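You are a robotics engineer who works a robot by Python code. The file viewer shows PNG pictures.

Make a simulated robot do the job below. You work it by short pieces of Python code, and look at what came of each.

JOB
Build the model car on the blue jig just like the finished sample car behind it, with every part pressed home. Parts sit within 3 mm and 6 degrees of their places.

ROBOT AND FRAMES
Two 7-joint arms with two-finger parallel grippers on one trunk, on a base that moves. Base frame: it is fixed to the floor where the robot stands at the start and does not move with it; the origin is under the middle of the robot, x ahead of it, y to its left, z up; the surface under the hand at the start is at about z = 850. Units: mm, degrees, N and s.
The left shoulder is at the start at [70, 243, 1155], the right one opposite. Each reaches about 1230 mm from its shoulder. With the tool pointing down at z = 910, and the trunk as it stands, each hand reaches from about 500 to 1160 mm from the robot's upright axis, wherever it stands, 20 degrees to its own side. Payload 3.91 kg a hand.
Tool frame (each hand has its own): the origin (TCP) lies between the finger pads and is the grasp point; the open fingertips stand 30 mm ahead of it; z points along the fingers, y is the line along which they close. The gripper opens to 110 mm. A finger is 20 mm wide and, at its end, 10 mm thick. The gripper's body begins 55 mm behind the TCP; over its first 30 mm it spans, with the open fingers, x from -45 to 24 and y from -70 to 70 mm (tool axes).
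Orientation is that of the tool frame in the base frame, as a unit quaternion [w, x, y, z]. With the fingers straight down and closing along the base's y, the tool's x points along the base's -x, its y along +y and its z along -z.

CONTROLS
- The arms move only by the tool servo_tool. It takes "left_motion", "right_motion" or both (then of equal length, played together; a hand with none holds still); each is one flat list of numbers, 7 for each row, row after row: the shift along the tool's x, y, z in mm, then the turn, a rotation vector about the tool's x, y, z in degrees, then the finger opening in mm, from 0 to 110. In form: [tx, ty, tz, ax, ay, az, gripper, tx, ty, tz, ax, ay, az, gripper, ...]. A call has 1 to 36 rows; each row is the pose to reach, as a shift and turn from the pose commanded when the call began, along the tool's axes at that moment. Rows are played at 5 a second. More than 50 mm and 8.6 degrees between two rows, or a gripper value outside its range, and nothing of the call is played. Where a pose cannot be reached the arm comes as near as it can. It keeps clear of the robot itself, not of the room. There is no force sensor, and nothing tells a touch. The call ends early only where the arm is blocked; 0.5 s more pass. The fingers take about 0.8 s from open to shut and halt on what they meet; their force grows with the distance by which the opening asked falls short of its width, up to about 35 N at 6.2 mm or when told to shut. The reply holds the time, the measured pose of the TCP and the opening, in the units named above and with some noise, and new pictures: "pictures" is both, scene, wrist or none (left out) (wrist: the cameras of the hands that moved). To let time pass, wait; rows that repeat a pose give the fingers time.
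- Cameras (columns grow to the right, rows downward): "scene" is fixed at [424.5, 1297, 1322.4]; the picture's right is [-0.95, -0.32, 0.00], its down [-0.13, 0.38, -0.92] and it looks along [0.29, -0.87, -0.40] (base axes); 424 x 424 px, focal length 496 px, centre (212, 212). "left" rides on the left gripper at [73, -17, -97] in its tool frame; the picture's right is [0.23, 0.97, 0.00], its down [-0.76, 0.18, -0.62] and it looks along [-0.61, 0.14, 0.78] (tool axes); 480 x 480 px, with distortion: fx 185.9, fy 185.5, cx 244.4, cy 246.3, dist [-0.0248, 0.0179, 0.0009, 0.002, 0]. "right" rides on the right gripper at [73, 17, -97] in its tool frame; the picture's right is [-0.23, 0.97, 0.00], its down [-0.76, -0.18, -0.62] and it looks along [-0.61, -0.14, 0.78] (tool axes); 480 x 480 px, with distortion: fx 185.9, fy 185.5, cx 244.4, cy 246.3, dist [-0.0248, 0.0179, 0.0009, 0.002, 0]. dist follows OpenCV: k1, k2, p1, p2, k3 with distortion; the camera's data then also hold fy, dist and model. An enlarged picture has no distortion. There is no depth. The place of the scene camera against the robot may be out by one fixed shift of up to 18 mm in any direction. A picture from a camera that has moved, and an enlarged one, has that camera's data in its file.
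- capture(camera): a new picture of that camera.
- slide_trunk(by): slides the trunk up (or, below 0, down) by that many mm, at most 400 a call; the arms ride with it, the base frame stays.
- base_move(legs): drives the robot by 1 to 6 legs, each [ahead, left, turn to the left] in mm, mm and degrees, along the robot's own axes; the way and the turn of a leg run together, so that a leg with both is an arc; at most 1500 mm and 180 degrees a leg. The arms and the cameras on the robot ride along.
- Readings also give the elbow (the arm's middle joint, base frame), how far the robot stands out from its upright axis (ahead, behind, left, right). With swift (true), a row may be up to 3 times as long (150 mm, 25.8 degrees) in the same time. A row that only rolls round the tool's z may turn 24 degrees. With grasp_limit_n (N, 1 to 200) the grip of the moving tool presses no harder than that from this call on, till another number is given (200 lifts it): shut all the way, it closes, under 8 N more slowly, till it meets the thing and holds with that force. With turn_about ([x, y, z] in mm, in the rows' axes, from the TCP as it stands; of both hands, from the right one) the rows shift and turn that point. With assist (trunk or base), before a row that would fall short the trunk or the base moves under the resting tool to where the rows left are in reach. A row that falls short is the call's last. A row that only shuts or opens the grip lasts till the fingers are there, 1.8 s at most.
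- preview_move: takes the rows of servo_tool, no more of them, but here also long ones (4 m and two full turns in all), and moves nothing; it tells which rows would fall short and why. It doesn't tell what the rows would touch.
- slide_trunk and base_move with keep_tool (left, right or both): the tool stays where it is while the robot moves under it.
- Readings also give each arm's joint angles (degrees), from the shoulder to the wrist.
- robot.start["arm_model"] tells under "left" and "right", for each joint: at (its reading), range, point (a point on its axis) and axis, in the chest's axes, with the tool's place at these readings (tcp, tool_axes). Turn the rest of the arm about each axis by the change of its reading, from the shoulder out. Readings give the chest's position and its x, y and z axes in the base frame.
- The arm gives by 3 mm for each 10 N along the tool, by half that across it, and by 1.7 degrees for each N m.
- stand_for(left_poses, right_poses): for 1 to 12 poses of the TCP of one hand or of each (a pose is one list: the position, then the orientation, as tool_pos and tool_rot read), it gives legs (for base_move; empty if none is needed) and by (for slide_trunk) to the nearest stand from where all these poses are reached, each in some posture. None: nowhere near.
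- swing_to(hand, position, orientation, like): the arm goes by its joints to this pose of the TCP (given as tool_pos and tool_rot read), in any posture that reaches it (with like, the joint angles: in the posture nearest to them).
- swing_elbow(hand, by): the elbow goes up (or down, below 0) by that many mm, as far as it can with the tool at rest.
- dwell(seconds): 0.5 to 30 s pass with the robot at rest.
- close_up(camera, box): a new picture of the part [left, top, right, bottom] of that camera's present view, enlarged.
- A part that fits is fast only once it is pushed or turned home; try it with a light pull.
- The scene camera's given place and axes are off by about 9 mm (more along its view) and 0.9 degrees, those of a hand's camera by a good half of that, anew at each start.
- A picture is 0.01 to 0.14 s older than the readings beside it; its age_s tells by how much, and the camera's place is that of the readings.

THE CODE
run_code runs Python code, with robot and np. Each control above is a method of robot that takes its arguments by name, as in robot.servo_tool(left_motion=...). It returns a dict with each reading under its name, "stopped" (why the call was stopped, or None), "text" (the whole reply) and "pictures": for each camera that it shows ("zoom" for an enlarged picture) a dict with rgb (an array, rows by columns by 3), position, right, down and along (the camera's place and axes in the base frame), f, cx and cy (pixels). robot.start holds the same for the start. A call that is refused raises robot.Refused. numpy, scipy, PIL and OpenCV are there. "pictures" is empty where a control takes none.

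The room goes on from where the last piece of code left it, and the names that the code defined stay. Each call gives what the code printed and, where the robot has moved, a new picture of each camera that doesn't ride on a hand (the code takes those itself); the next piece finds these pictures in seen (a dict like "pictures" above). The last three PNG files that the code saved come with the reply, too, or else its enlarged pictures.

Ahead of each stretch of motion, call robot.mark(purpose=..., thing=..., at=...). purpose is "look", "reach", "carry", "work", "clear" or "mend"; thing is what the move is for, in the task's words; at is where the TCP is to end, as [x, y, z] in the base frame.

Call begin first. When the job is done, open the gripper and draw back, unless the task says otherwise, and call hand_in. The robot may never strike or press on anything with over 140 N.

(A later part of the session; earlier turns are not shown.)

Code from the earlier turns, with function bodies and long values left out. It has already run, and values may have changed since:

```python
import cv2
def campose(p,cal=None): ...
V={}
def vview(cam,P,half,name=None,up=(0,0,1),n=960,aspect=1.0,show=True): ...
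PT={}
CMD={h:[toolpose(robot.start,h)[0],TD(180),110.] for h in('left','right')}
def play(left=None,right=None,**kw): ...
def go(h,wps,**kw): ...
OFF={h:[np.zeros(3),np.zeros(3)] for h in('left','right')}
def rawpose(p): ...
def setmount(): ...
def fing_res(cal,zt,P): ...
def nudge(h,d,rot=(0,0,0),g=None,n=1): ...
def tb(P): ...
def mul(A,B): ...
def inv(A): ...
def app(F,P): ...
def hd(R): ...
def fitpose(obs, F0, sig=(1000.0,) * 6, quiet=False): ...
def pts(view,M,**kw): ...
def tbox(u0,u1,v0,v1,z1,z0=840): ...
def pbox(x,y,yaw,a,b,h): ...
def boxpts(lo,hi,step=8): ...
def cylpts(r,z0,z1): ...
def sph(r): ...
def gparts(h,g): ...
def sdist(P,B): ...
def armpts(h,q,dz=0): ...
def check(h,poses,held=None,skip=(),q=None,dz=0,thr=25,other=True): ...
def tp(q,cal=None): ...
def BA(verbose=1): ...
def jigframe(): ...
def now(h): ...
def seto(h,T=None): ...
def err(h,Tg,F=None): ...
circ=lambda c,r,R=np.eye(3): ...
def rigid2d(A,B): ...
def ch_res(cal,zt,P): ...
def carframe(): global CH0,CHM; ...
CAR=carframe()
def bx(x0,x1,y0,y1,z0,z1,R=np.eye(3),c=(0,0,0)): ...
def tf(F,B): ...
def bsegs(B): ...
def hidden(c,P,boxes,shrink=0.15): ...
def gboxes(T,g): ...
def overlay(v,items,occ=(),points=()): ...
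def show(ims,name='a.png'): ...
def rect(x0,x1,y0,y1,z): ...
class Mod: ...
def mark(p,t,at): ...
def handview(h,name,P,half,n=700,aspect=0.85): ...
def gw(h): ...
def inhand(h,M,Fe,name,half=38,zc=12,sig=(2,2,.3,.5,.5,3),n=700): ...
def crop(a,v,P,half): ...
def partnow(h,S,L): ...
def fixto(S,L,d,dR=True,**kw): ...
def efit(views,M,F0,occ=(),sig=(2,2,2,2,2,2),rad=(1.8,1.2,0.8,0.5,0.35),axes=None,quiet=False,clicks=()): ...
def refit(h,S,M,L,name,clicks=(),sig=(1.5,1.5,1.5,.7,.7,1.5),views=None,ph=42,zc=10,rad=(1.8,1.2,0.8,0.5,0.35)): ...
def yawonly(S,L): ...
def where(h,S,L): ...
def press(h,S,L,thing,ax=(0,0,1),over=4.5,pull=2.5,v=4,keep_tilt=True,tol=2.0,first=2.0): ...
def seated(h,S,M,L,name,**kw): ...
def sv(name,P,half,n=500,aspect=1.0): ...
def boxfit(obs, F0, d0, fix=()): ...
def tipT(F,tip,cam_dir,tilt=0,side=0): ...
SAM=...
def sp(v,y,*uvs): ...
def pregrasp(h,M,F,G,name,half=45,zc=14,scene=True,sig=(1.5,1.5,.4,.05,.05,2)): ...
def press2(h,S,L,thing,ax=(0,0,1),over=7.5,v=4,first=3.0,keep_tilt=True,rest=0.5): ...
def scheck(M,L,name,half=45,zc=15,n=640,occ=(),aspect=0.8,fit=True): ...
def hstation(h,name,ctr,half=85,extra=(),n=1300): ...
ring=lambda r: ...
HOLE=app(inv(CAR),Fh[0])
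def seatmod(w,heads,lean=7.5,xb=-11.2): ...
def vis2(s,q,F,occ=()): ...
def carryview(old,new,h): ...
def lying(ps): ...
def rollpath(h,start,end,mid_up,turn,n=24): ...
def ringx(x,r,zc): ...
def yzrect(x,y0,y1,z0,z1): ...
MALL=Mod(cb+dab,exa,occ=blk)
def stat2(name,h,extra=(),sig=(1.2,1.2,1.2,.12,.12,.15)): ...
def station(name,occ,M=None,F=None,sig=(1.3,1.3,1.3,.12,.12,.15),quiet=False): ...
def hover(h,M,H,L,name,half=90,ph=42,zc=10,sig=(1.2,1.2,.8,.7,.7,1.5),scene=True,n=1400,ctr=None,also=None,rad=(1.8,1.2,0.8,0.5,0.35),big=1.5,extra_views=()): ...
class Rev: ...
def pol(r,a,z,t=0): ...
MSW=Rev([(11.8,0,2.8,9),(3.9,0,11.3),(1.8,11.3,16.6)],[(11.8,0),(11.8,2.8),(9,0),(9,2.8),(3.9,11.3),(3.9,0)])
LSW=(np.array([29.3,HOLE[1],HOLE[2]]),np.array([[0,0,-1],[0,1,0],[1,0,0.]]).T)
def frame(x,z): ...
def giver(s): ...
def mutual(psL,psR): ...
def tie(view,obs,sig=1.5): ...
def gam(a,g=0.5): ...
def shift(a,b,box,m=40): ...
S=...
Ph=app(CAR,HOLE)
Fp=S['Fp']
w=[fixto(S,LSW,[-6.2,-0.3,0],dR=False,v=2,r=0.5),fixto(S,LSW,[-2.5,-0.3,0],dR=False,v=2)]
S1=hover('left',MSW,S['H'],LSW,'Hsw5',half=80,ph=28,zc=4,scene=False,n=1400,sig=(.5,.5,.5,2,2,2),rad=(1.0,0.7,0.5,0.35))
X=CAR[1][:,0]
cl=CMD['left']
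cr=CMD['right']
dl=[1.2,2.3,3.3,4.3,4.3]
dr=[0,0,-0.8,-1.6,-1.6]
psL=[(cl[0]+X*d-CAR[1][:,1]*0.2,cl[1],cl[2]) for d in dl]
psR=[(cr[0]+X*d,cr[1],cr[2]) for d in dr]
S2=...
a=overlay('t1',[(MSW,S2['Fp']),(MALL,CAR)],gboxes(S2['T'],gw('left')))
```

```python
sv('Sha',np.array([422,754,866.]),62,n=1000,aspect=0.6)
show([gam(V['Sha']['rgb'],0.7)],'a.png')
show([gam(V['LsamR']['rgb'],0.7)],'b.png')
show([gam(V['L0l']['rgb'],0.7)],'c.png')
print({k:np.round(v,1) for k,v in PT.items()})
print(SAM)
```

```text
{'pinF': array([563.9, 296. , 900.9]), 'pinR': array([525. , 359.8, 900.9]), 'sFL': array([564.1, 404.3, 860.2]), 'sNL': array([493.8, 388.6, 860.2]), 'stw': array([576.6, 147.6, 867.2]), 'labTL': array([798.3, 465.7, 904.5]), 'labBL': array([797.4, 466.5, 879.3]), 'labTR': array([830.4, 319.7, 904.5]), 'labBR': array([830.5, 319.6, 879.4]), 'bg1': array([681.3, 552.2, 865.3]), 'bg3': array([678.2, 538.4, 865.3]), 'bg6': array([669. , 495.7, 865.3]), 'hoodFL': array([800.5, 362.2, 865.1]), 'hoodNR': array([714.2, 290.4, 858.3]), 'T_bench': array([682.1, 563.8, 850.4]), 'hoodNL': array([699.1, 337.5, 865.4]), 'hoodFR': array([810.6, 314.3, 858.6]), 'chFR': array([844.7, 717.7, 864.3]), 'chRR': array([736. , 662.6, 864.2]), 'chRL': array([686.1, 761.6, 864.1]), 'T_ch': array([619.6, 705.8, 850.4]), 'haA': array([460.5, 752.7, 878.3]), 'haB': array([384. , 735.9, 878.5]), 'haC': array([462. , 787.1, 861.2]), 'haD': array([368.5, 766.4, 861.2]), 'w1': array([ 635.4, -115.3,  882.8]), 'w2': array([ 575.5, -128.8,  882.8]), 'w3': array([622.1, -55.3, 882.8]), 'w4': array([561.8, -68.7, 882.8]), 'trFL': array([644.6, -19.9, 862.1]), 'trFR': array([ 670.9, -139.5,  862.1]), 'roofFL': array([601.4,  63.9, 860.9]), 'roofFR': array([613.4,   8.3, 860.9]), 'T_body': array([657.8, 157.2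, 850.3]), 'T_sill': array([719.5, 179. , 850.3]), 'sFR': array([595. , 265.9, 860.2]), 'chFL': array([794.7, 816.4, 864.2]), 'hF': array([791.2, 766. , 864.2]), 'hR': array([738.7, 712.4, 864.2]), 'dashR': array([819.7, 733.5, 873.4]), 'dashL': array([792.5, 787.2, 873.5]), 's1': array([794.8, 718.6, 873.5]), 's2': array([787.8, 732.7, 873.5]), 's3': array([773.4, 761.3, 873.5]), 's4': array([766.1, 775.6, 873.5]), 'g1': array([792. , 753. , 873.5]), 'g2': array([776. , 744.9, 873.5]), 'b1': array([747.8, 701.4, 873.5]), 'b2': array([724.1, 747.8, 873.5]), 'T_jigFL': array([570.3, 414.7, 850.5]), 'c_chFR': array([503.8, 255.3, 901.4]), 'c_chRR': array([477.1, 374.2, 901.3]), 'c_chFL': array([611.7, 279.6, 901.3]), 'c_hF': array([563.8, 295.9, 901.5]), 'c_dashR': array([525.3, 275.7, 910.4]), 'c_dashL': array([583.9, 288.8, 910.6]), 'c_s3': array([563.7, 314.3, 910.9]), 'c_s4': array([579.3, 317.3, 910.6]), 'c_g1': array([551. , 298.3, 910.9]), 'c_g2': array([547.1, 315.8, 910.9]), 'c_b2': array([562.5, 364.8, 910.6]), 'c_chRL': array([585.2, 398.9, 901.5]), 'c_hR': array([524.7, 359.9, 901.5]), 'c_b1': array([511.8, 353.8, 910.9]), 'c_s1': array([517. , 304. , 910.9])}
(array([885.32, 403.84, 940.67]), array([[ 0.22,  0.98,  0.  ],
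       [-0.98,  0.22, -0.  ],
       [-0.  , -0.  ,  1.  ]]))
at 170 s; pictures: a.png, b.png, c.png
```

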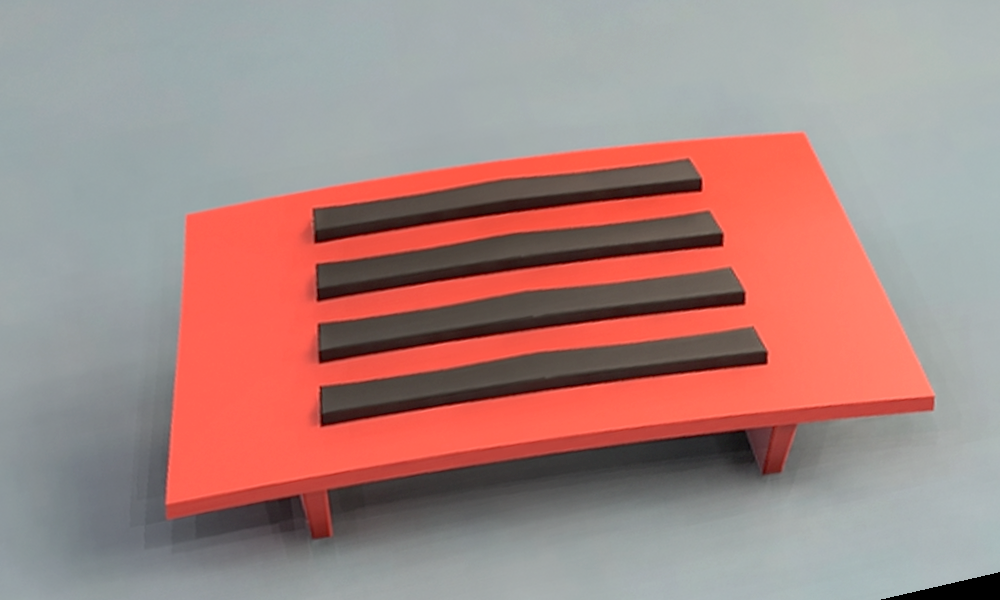

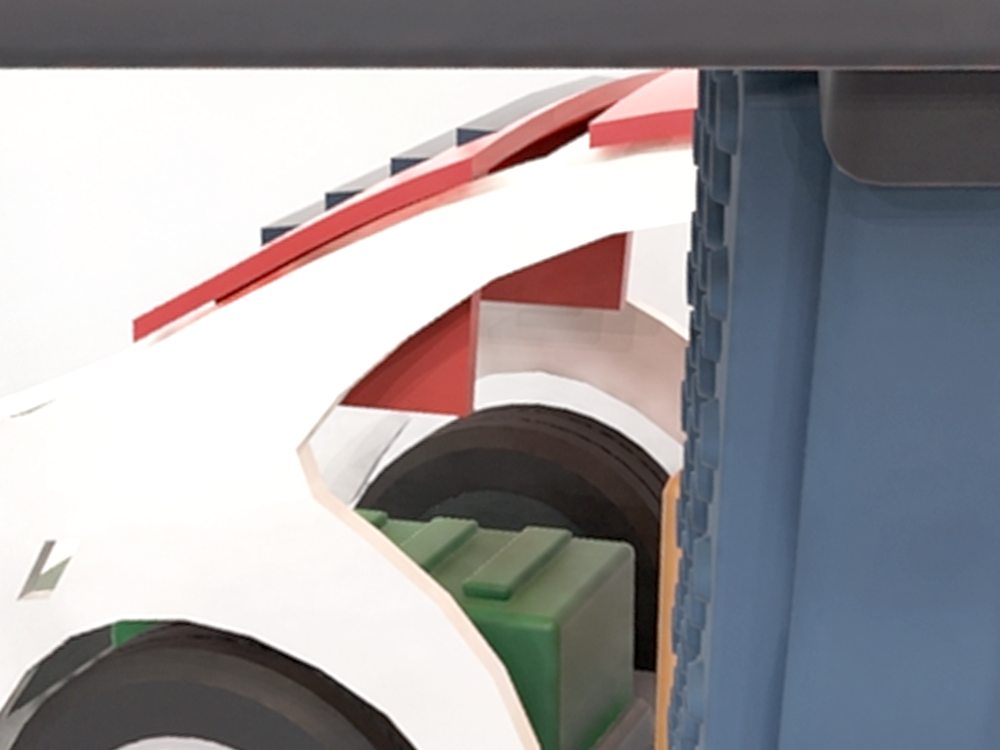

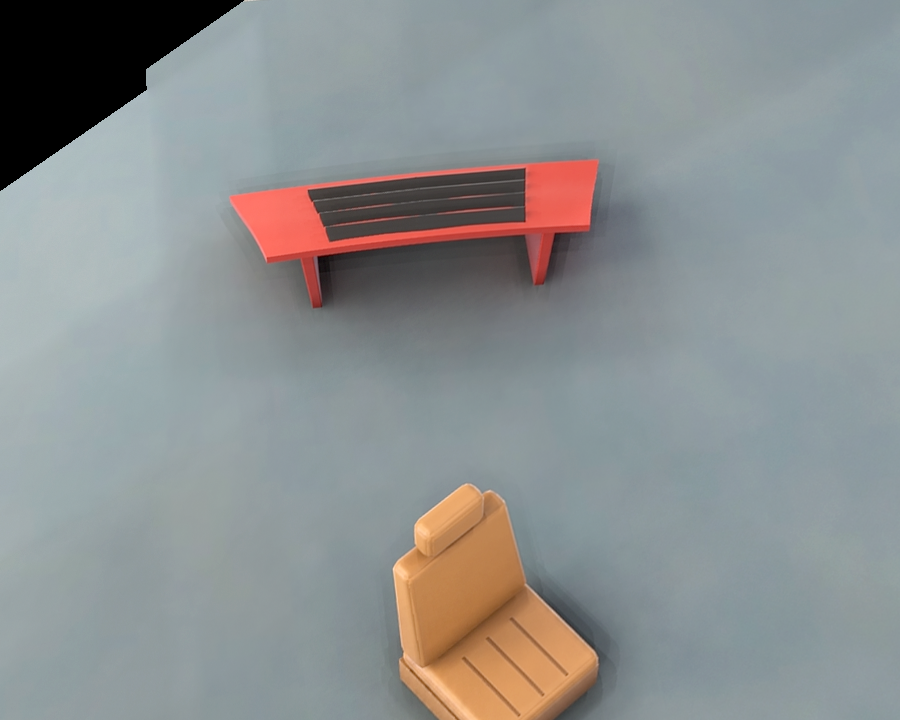

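```python
sv('SsamR',app(SAM,[-70,0,50]),85,n=1200,aspect=0.85)
show([gam(V['SsamR']['rgb'],0.9)],'a.png')
show([V['Lsam']['rgb']],'b.png')
show([V['R0b']['rgb']],'c.png')
```

```text
at 170 s; pictures: a.png, b.png, c.png
```

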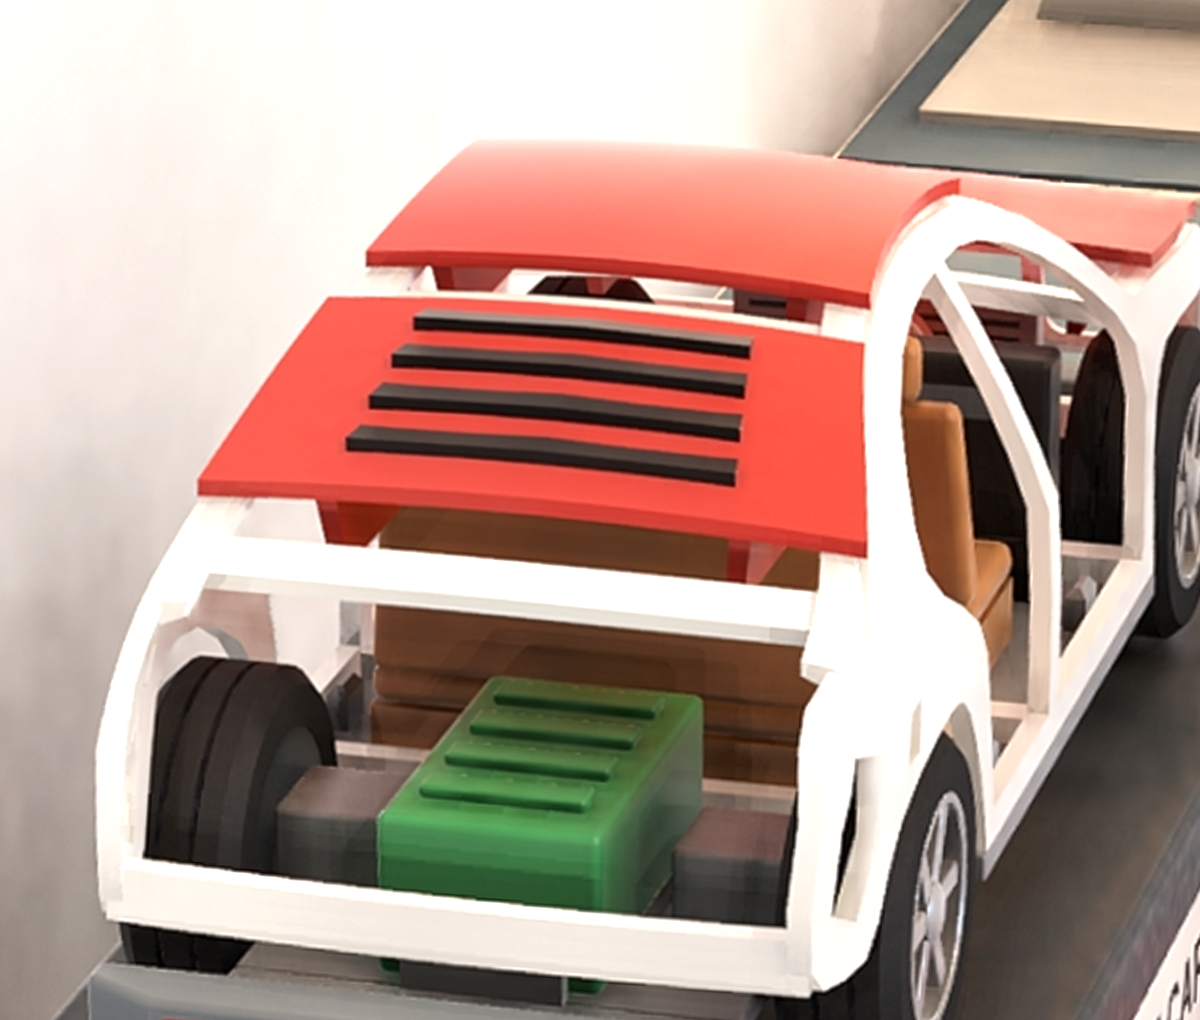

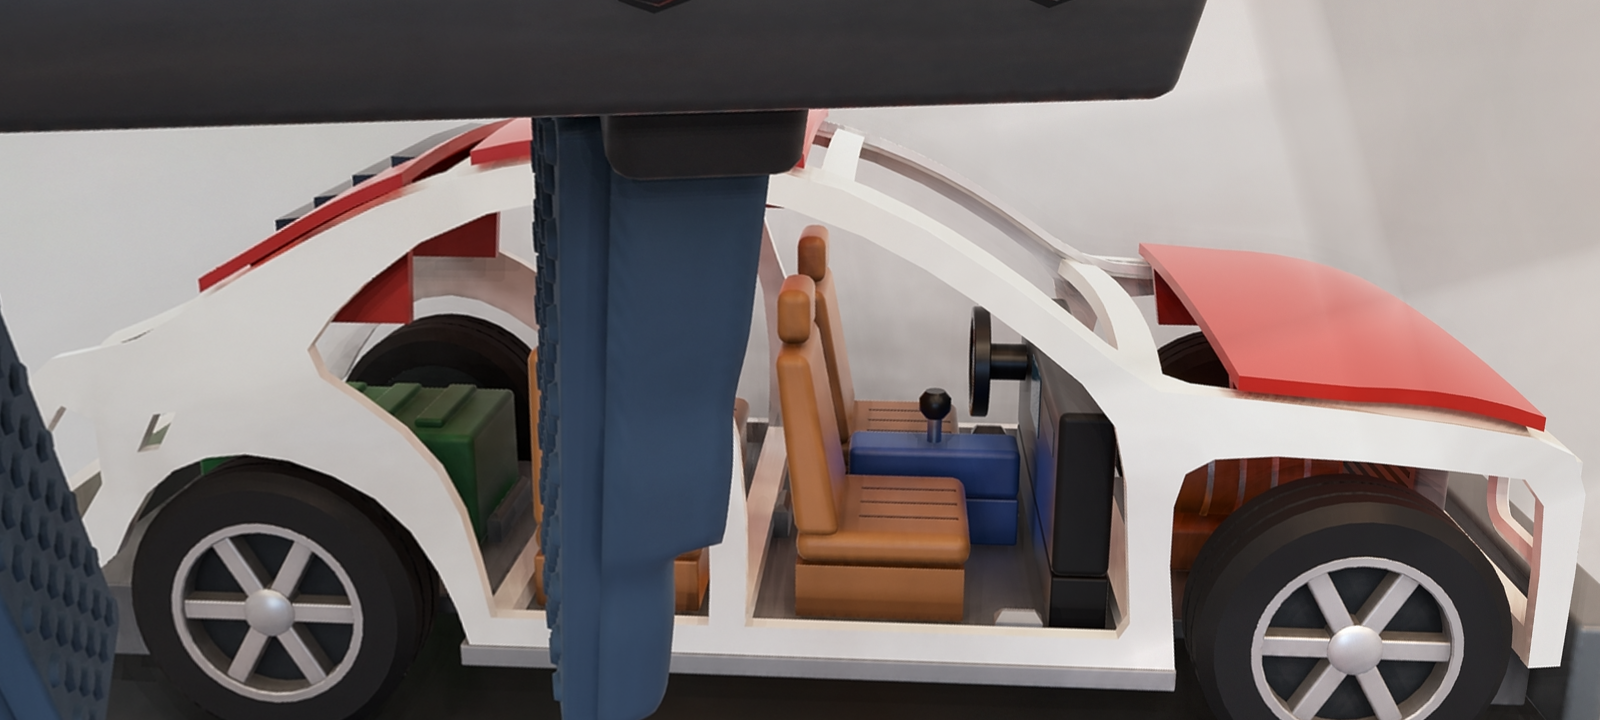

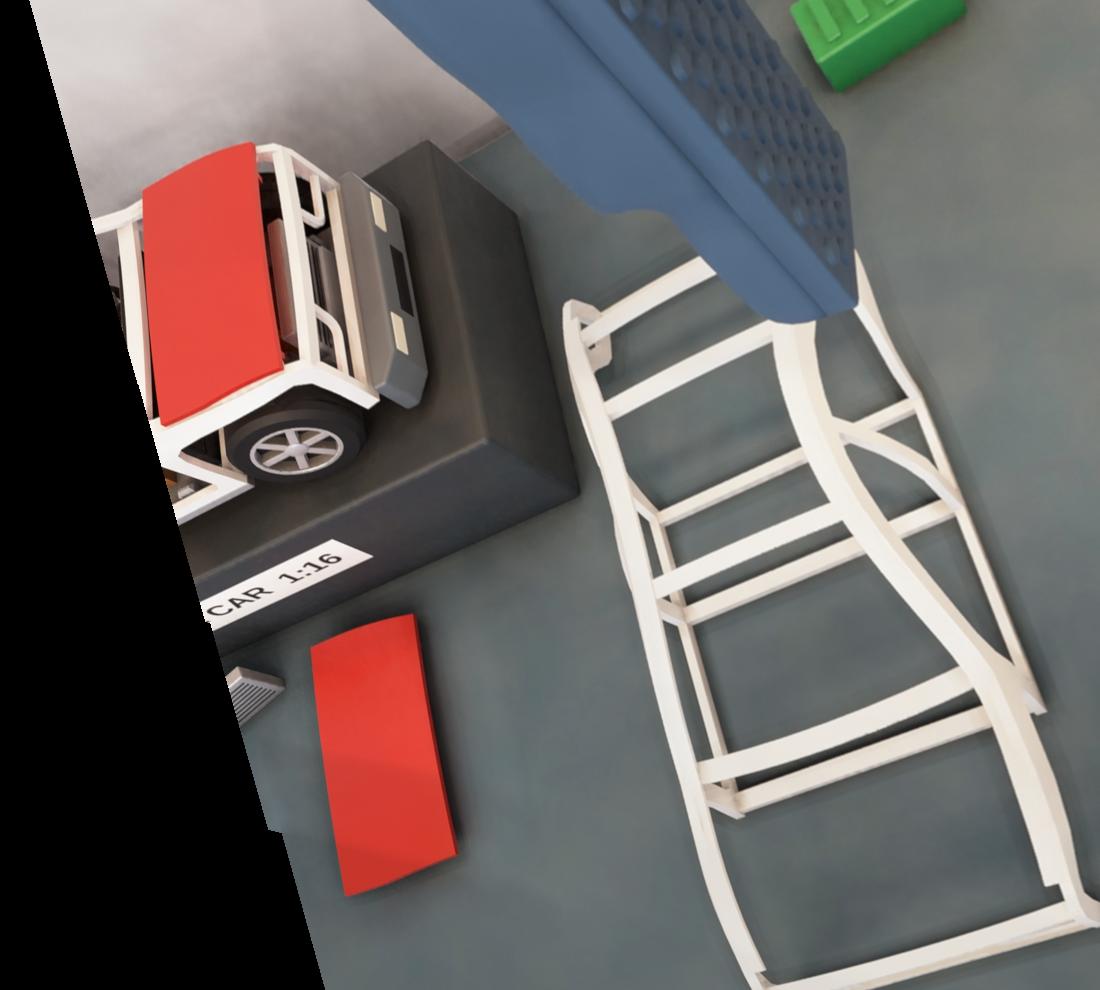

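```python
Pb=np.array([790,135,890.])
sv('Sbody',Pb,140,n=1800,aspect=0.5)
show([V['Sbody']['rgb']],'a.png')
try:
    vview('right',Pb,130,'R2body',n=1300,aspect=0.8,show=False);show([V['R2body']['rgb']],'b.png')
except Exception as e:print(e)
show([V['R1body']['rgb']],'c.png')
```

```text
at 170 s; pictures: a.png, b.png, c.png
```

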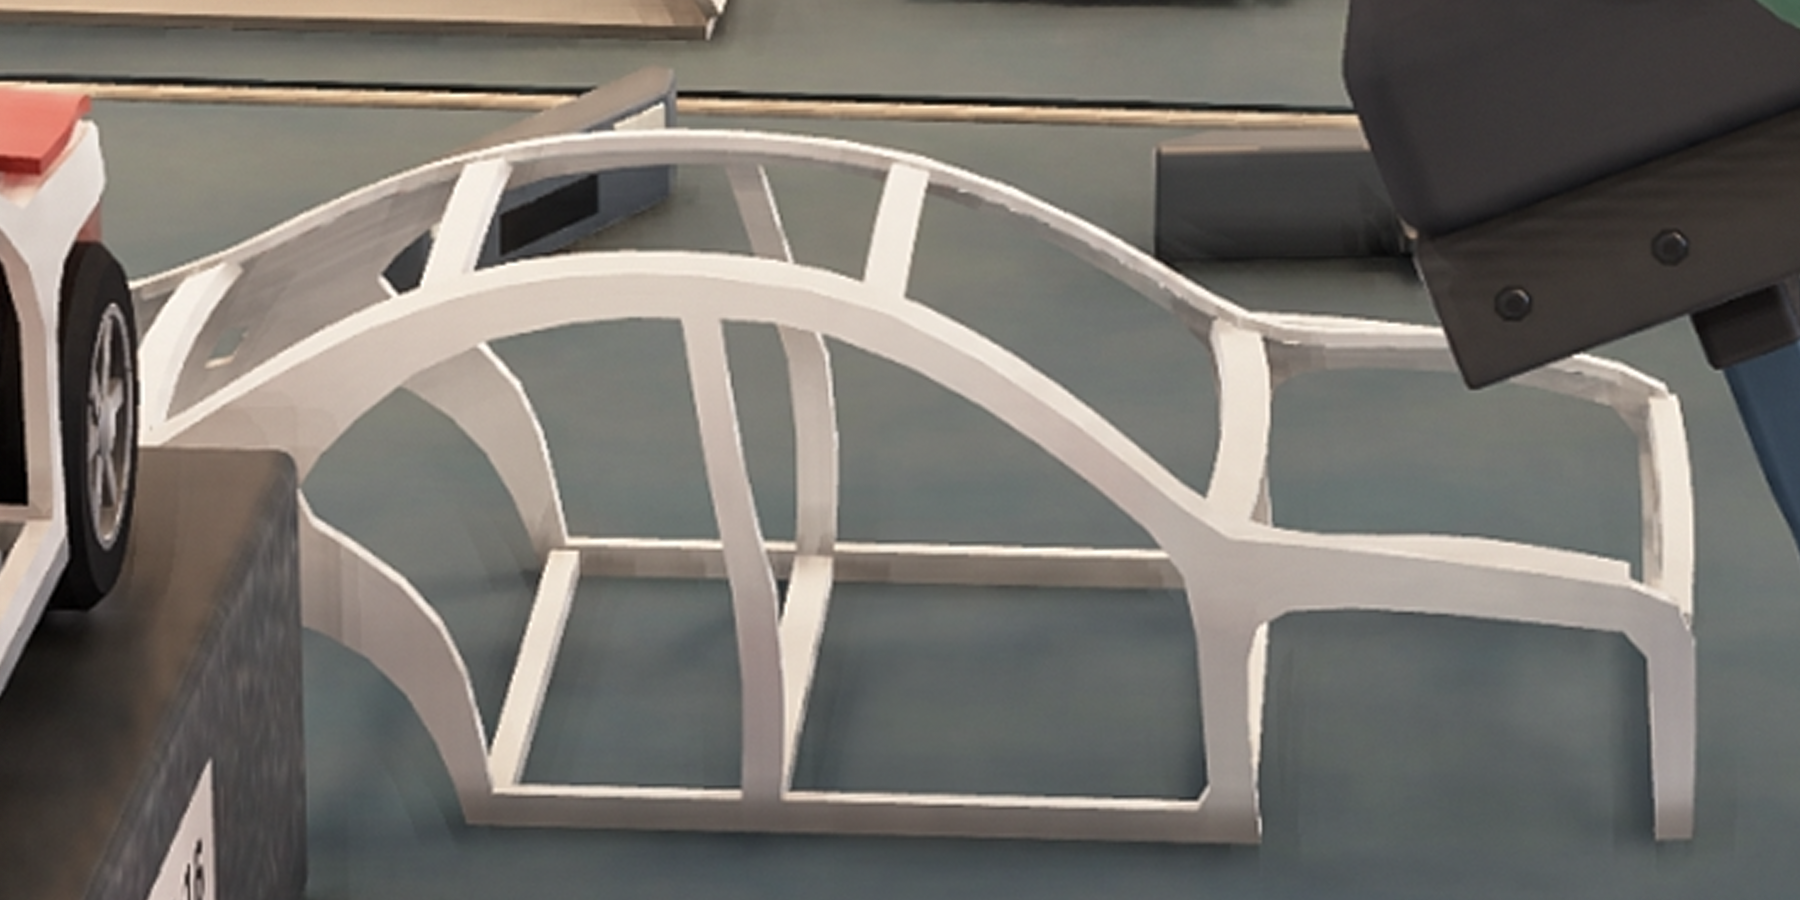

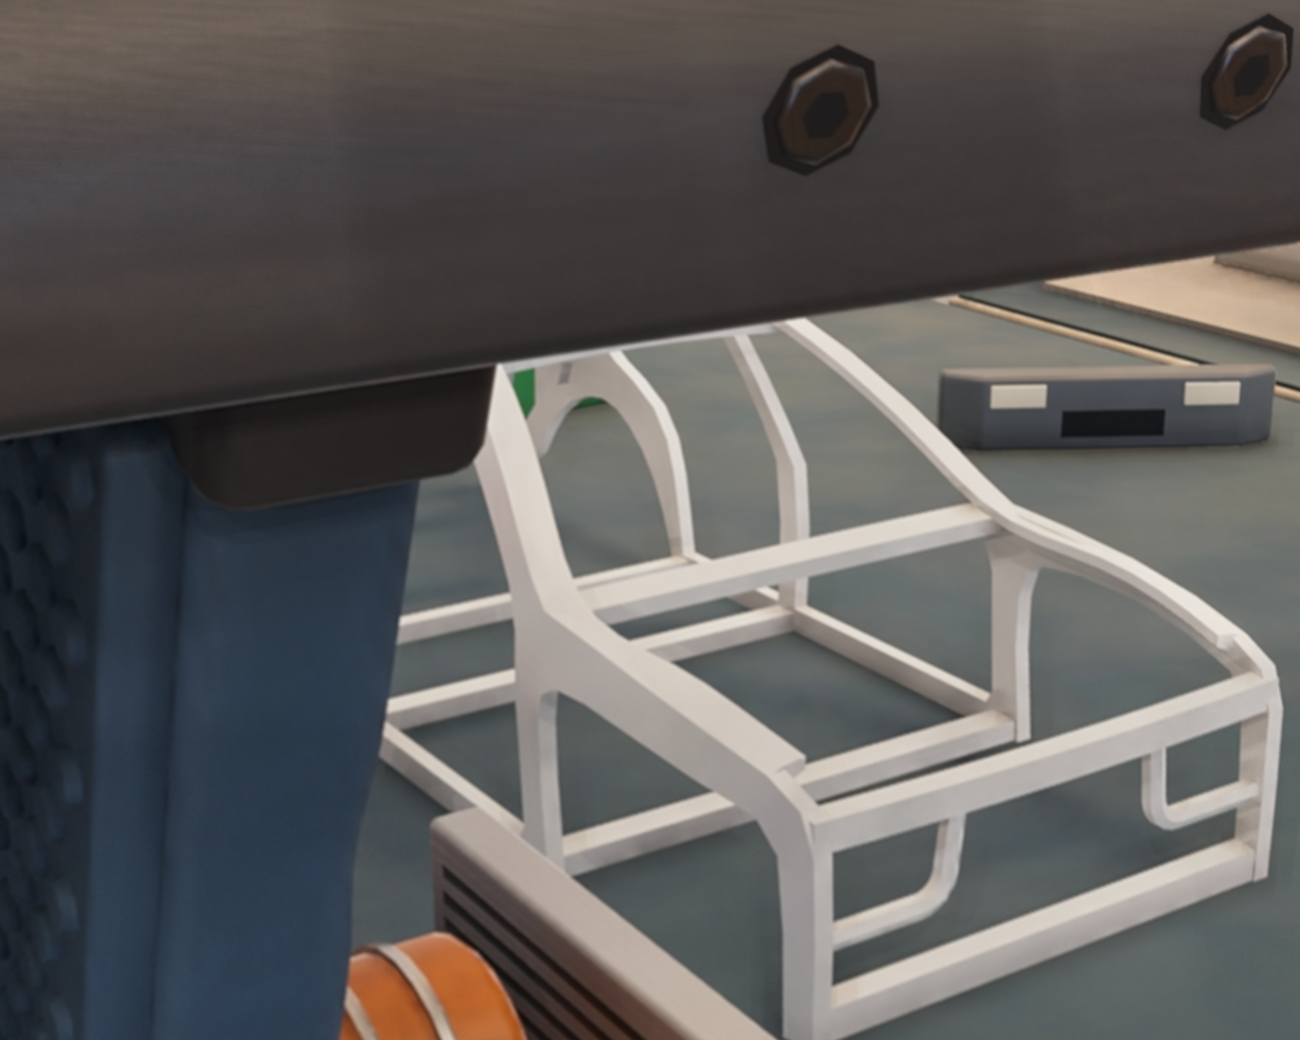

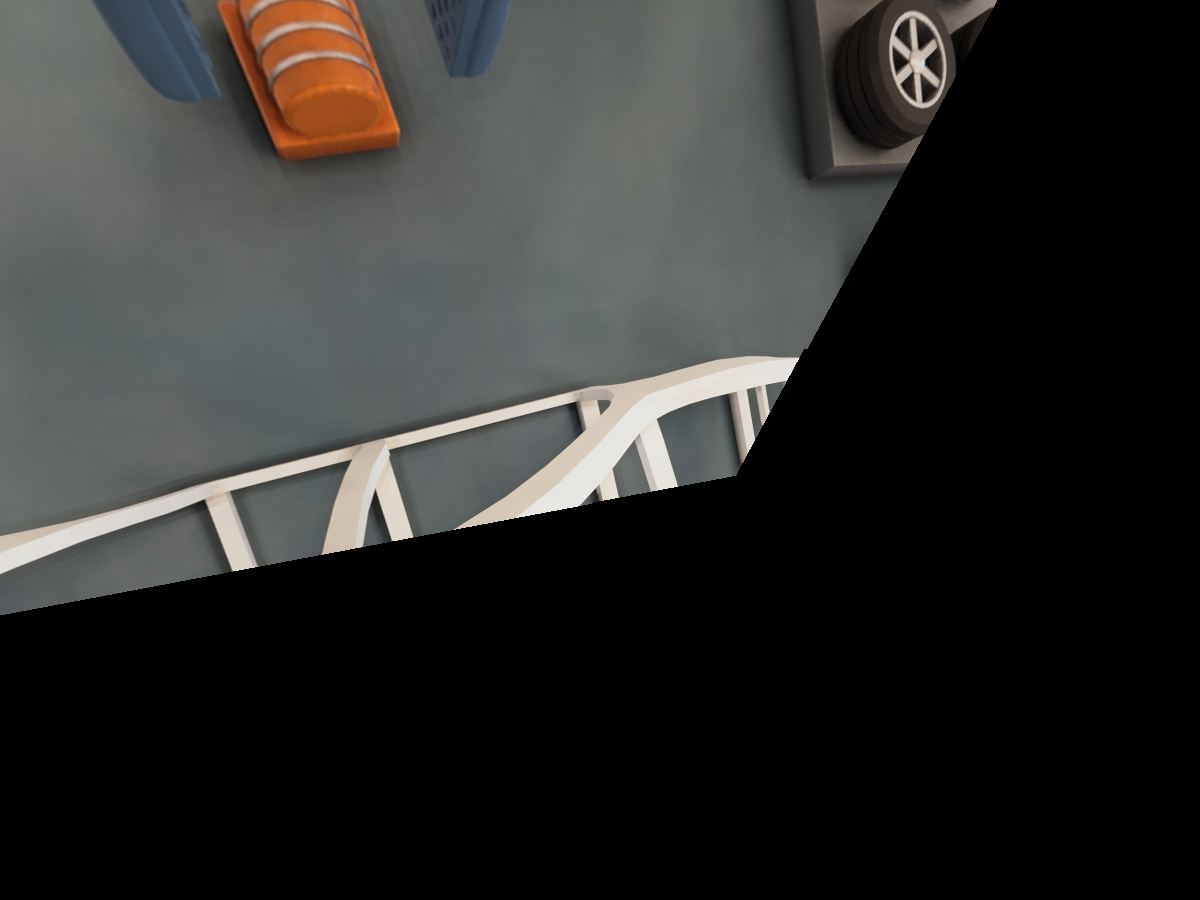

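```python
def gridcrop(v,box,s=3,g=20,gm=1.0):
    a=V[v]['rgb'][box[1]:box[3],box[0]:box[2]]
    if gm!=1:a=np.clip((a/255.)**gm*255,0,255).astype(np.uint8)
    a=cv2.resize(a,None,fx=s,fy=s,interpolation=cv2.INTER_CUBIC)
    for x in range((box[0]+g-1)//g*g,box[2],g):
        X=int((x-box[0])*s);cv2.line(a,(X,0),(X,6),(255,255,0),1);cv2.putText(a,str(x),(X-12,18),0,0.36,(255,255,0),1,cv2.LINE_AA)
        for y in range((box[1]+g-1)//g*g,box[3],g):cv2.circle(a,(X,int((y-box[1])*s)),1,(0,160,255),-1)
    for y in range((box[1]+g-1)//g*g,box[3],g):
        Y=int((y-box[1])*s);cv2.putText(a,str(y),(2,Y+4),0,0.36,(255,255,0),1,cv2.LINE_AA)
    return a
show([gridcrop('Sbody',(120,120,620,450),3,20,1.8)],'a.png')
show([gridcrop('Sbody',(820,130,1320,560),3,20,1.8)],'b.png')
show([gridcrop('Sbody',(440,520,900,850),3,20,1.5)],'c.png')
```

```text
at 170 s; pictures: a.png, b.png, c.png
```

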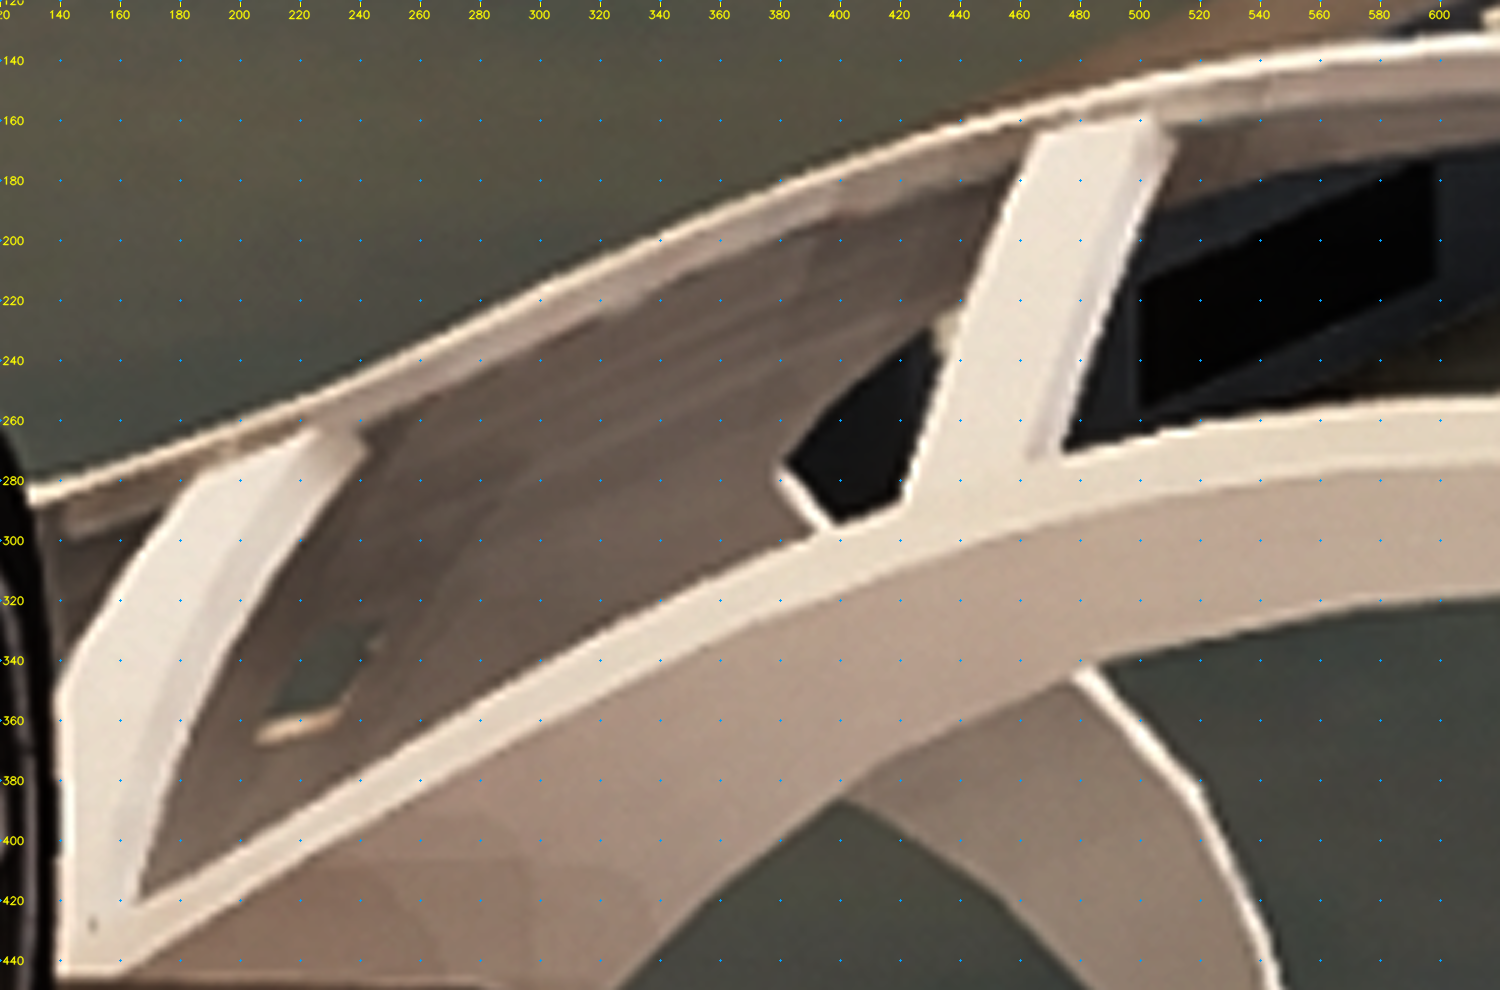

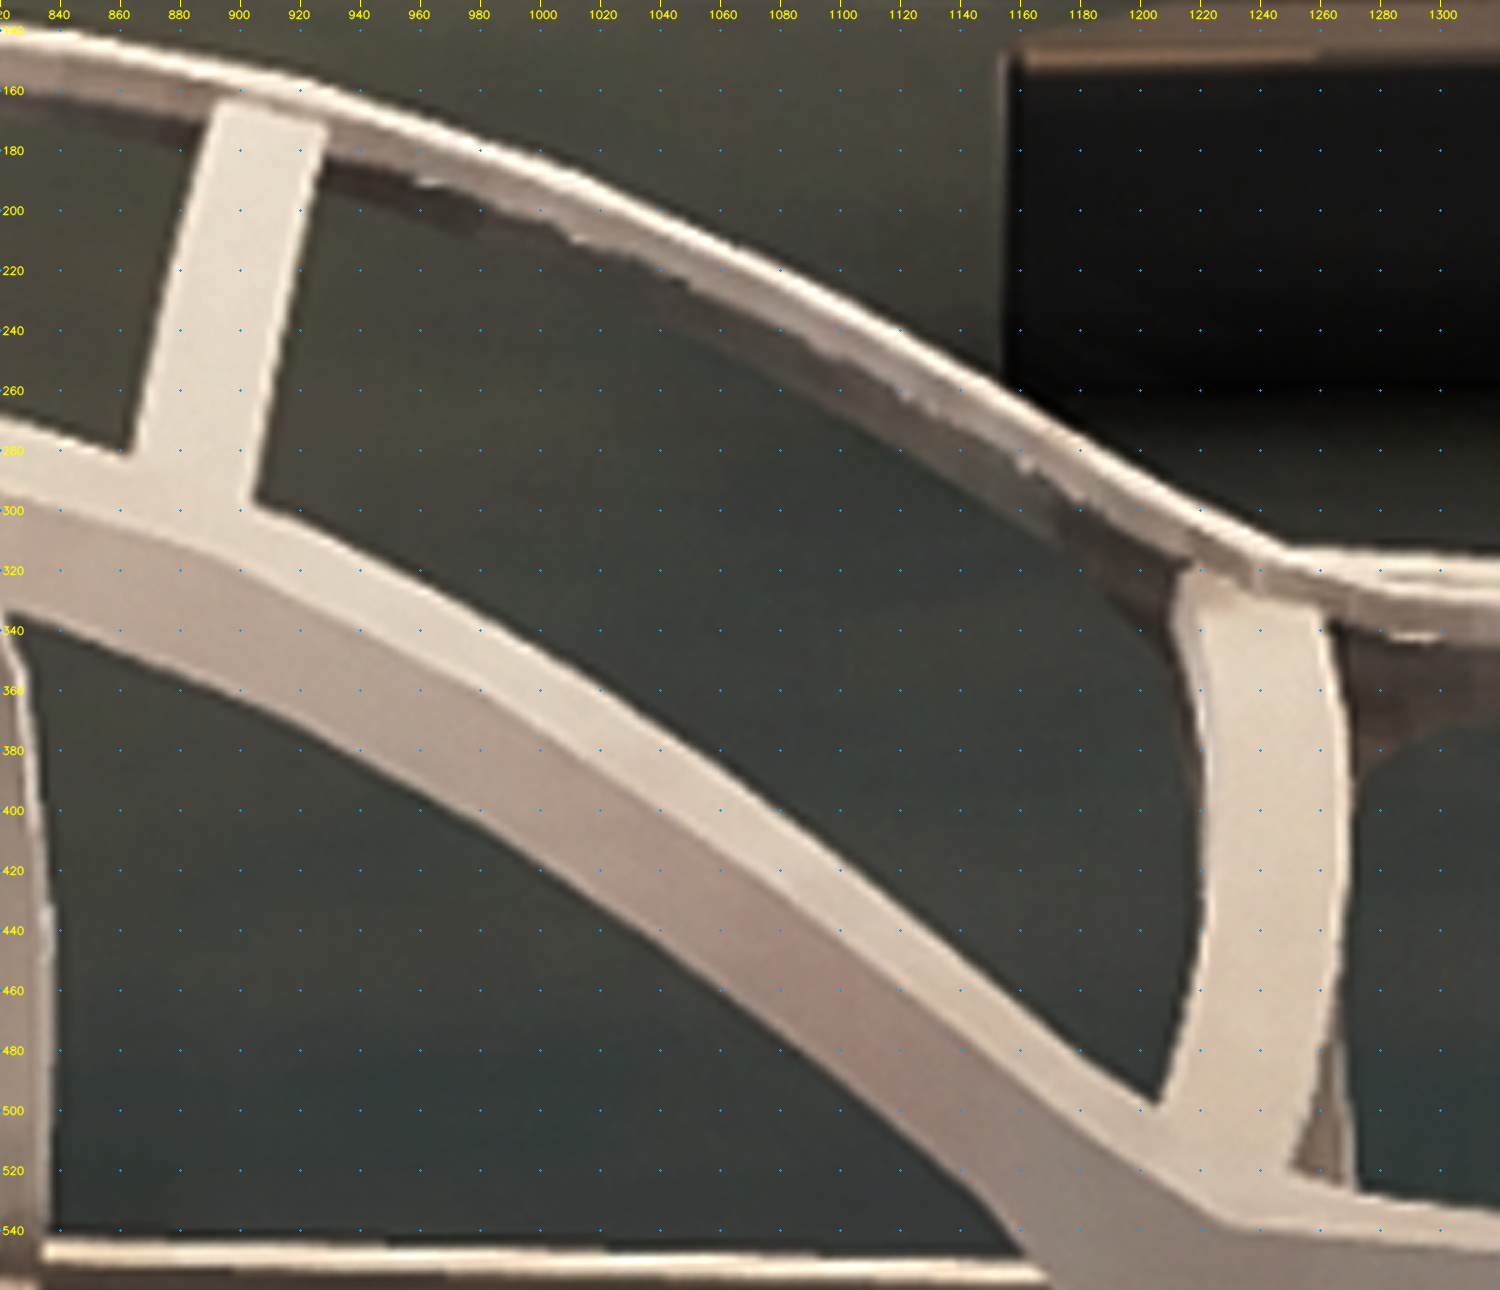

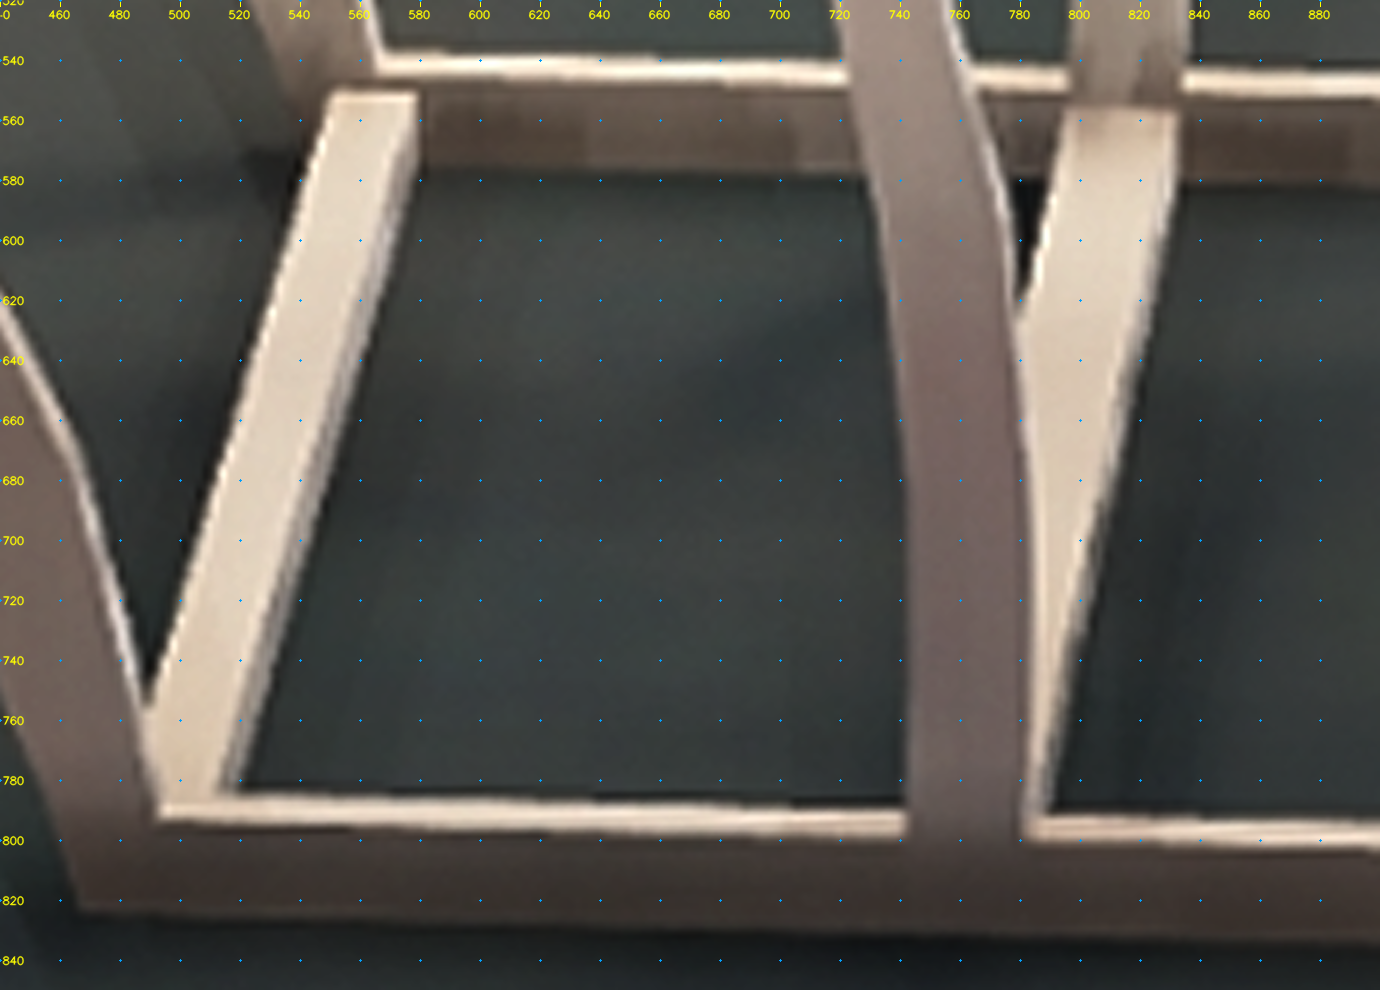

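```python
show([gridcrop('R2body',(760,470,1300,900),3,20,1.5)],'a.png')
show([gridcrop('R0b',(630,380,1070,840),3,20,1.8)],'b.png')
show([gridcrop('R2body',(370,300,860,900),2,20,1.5)],'c.png')
```

```text
at 170 s; pictures: a.png, b.png, c.png
```

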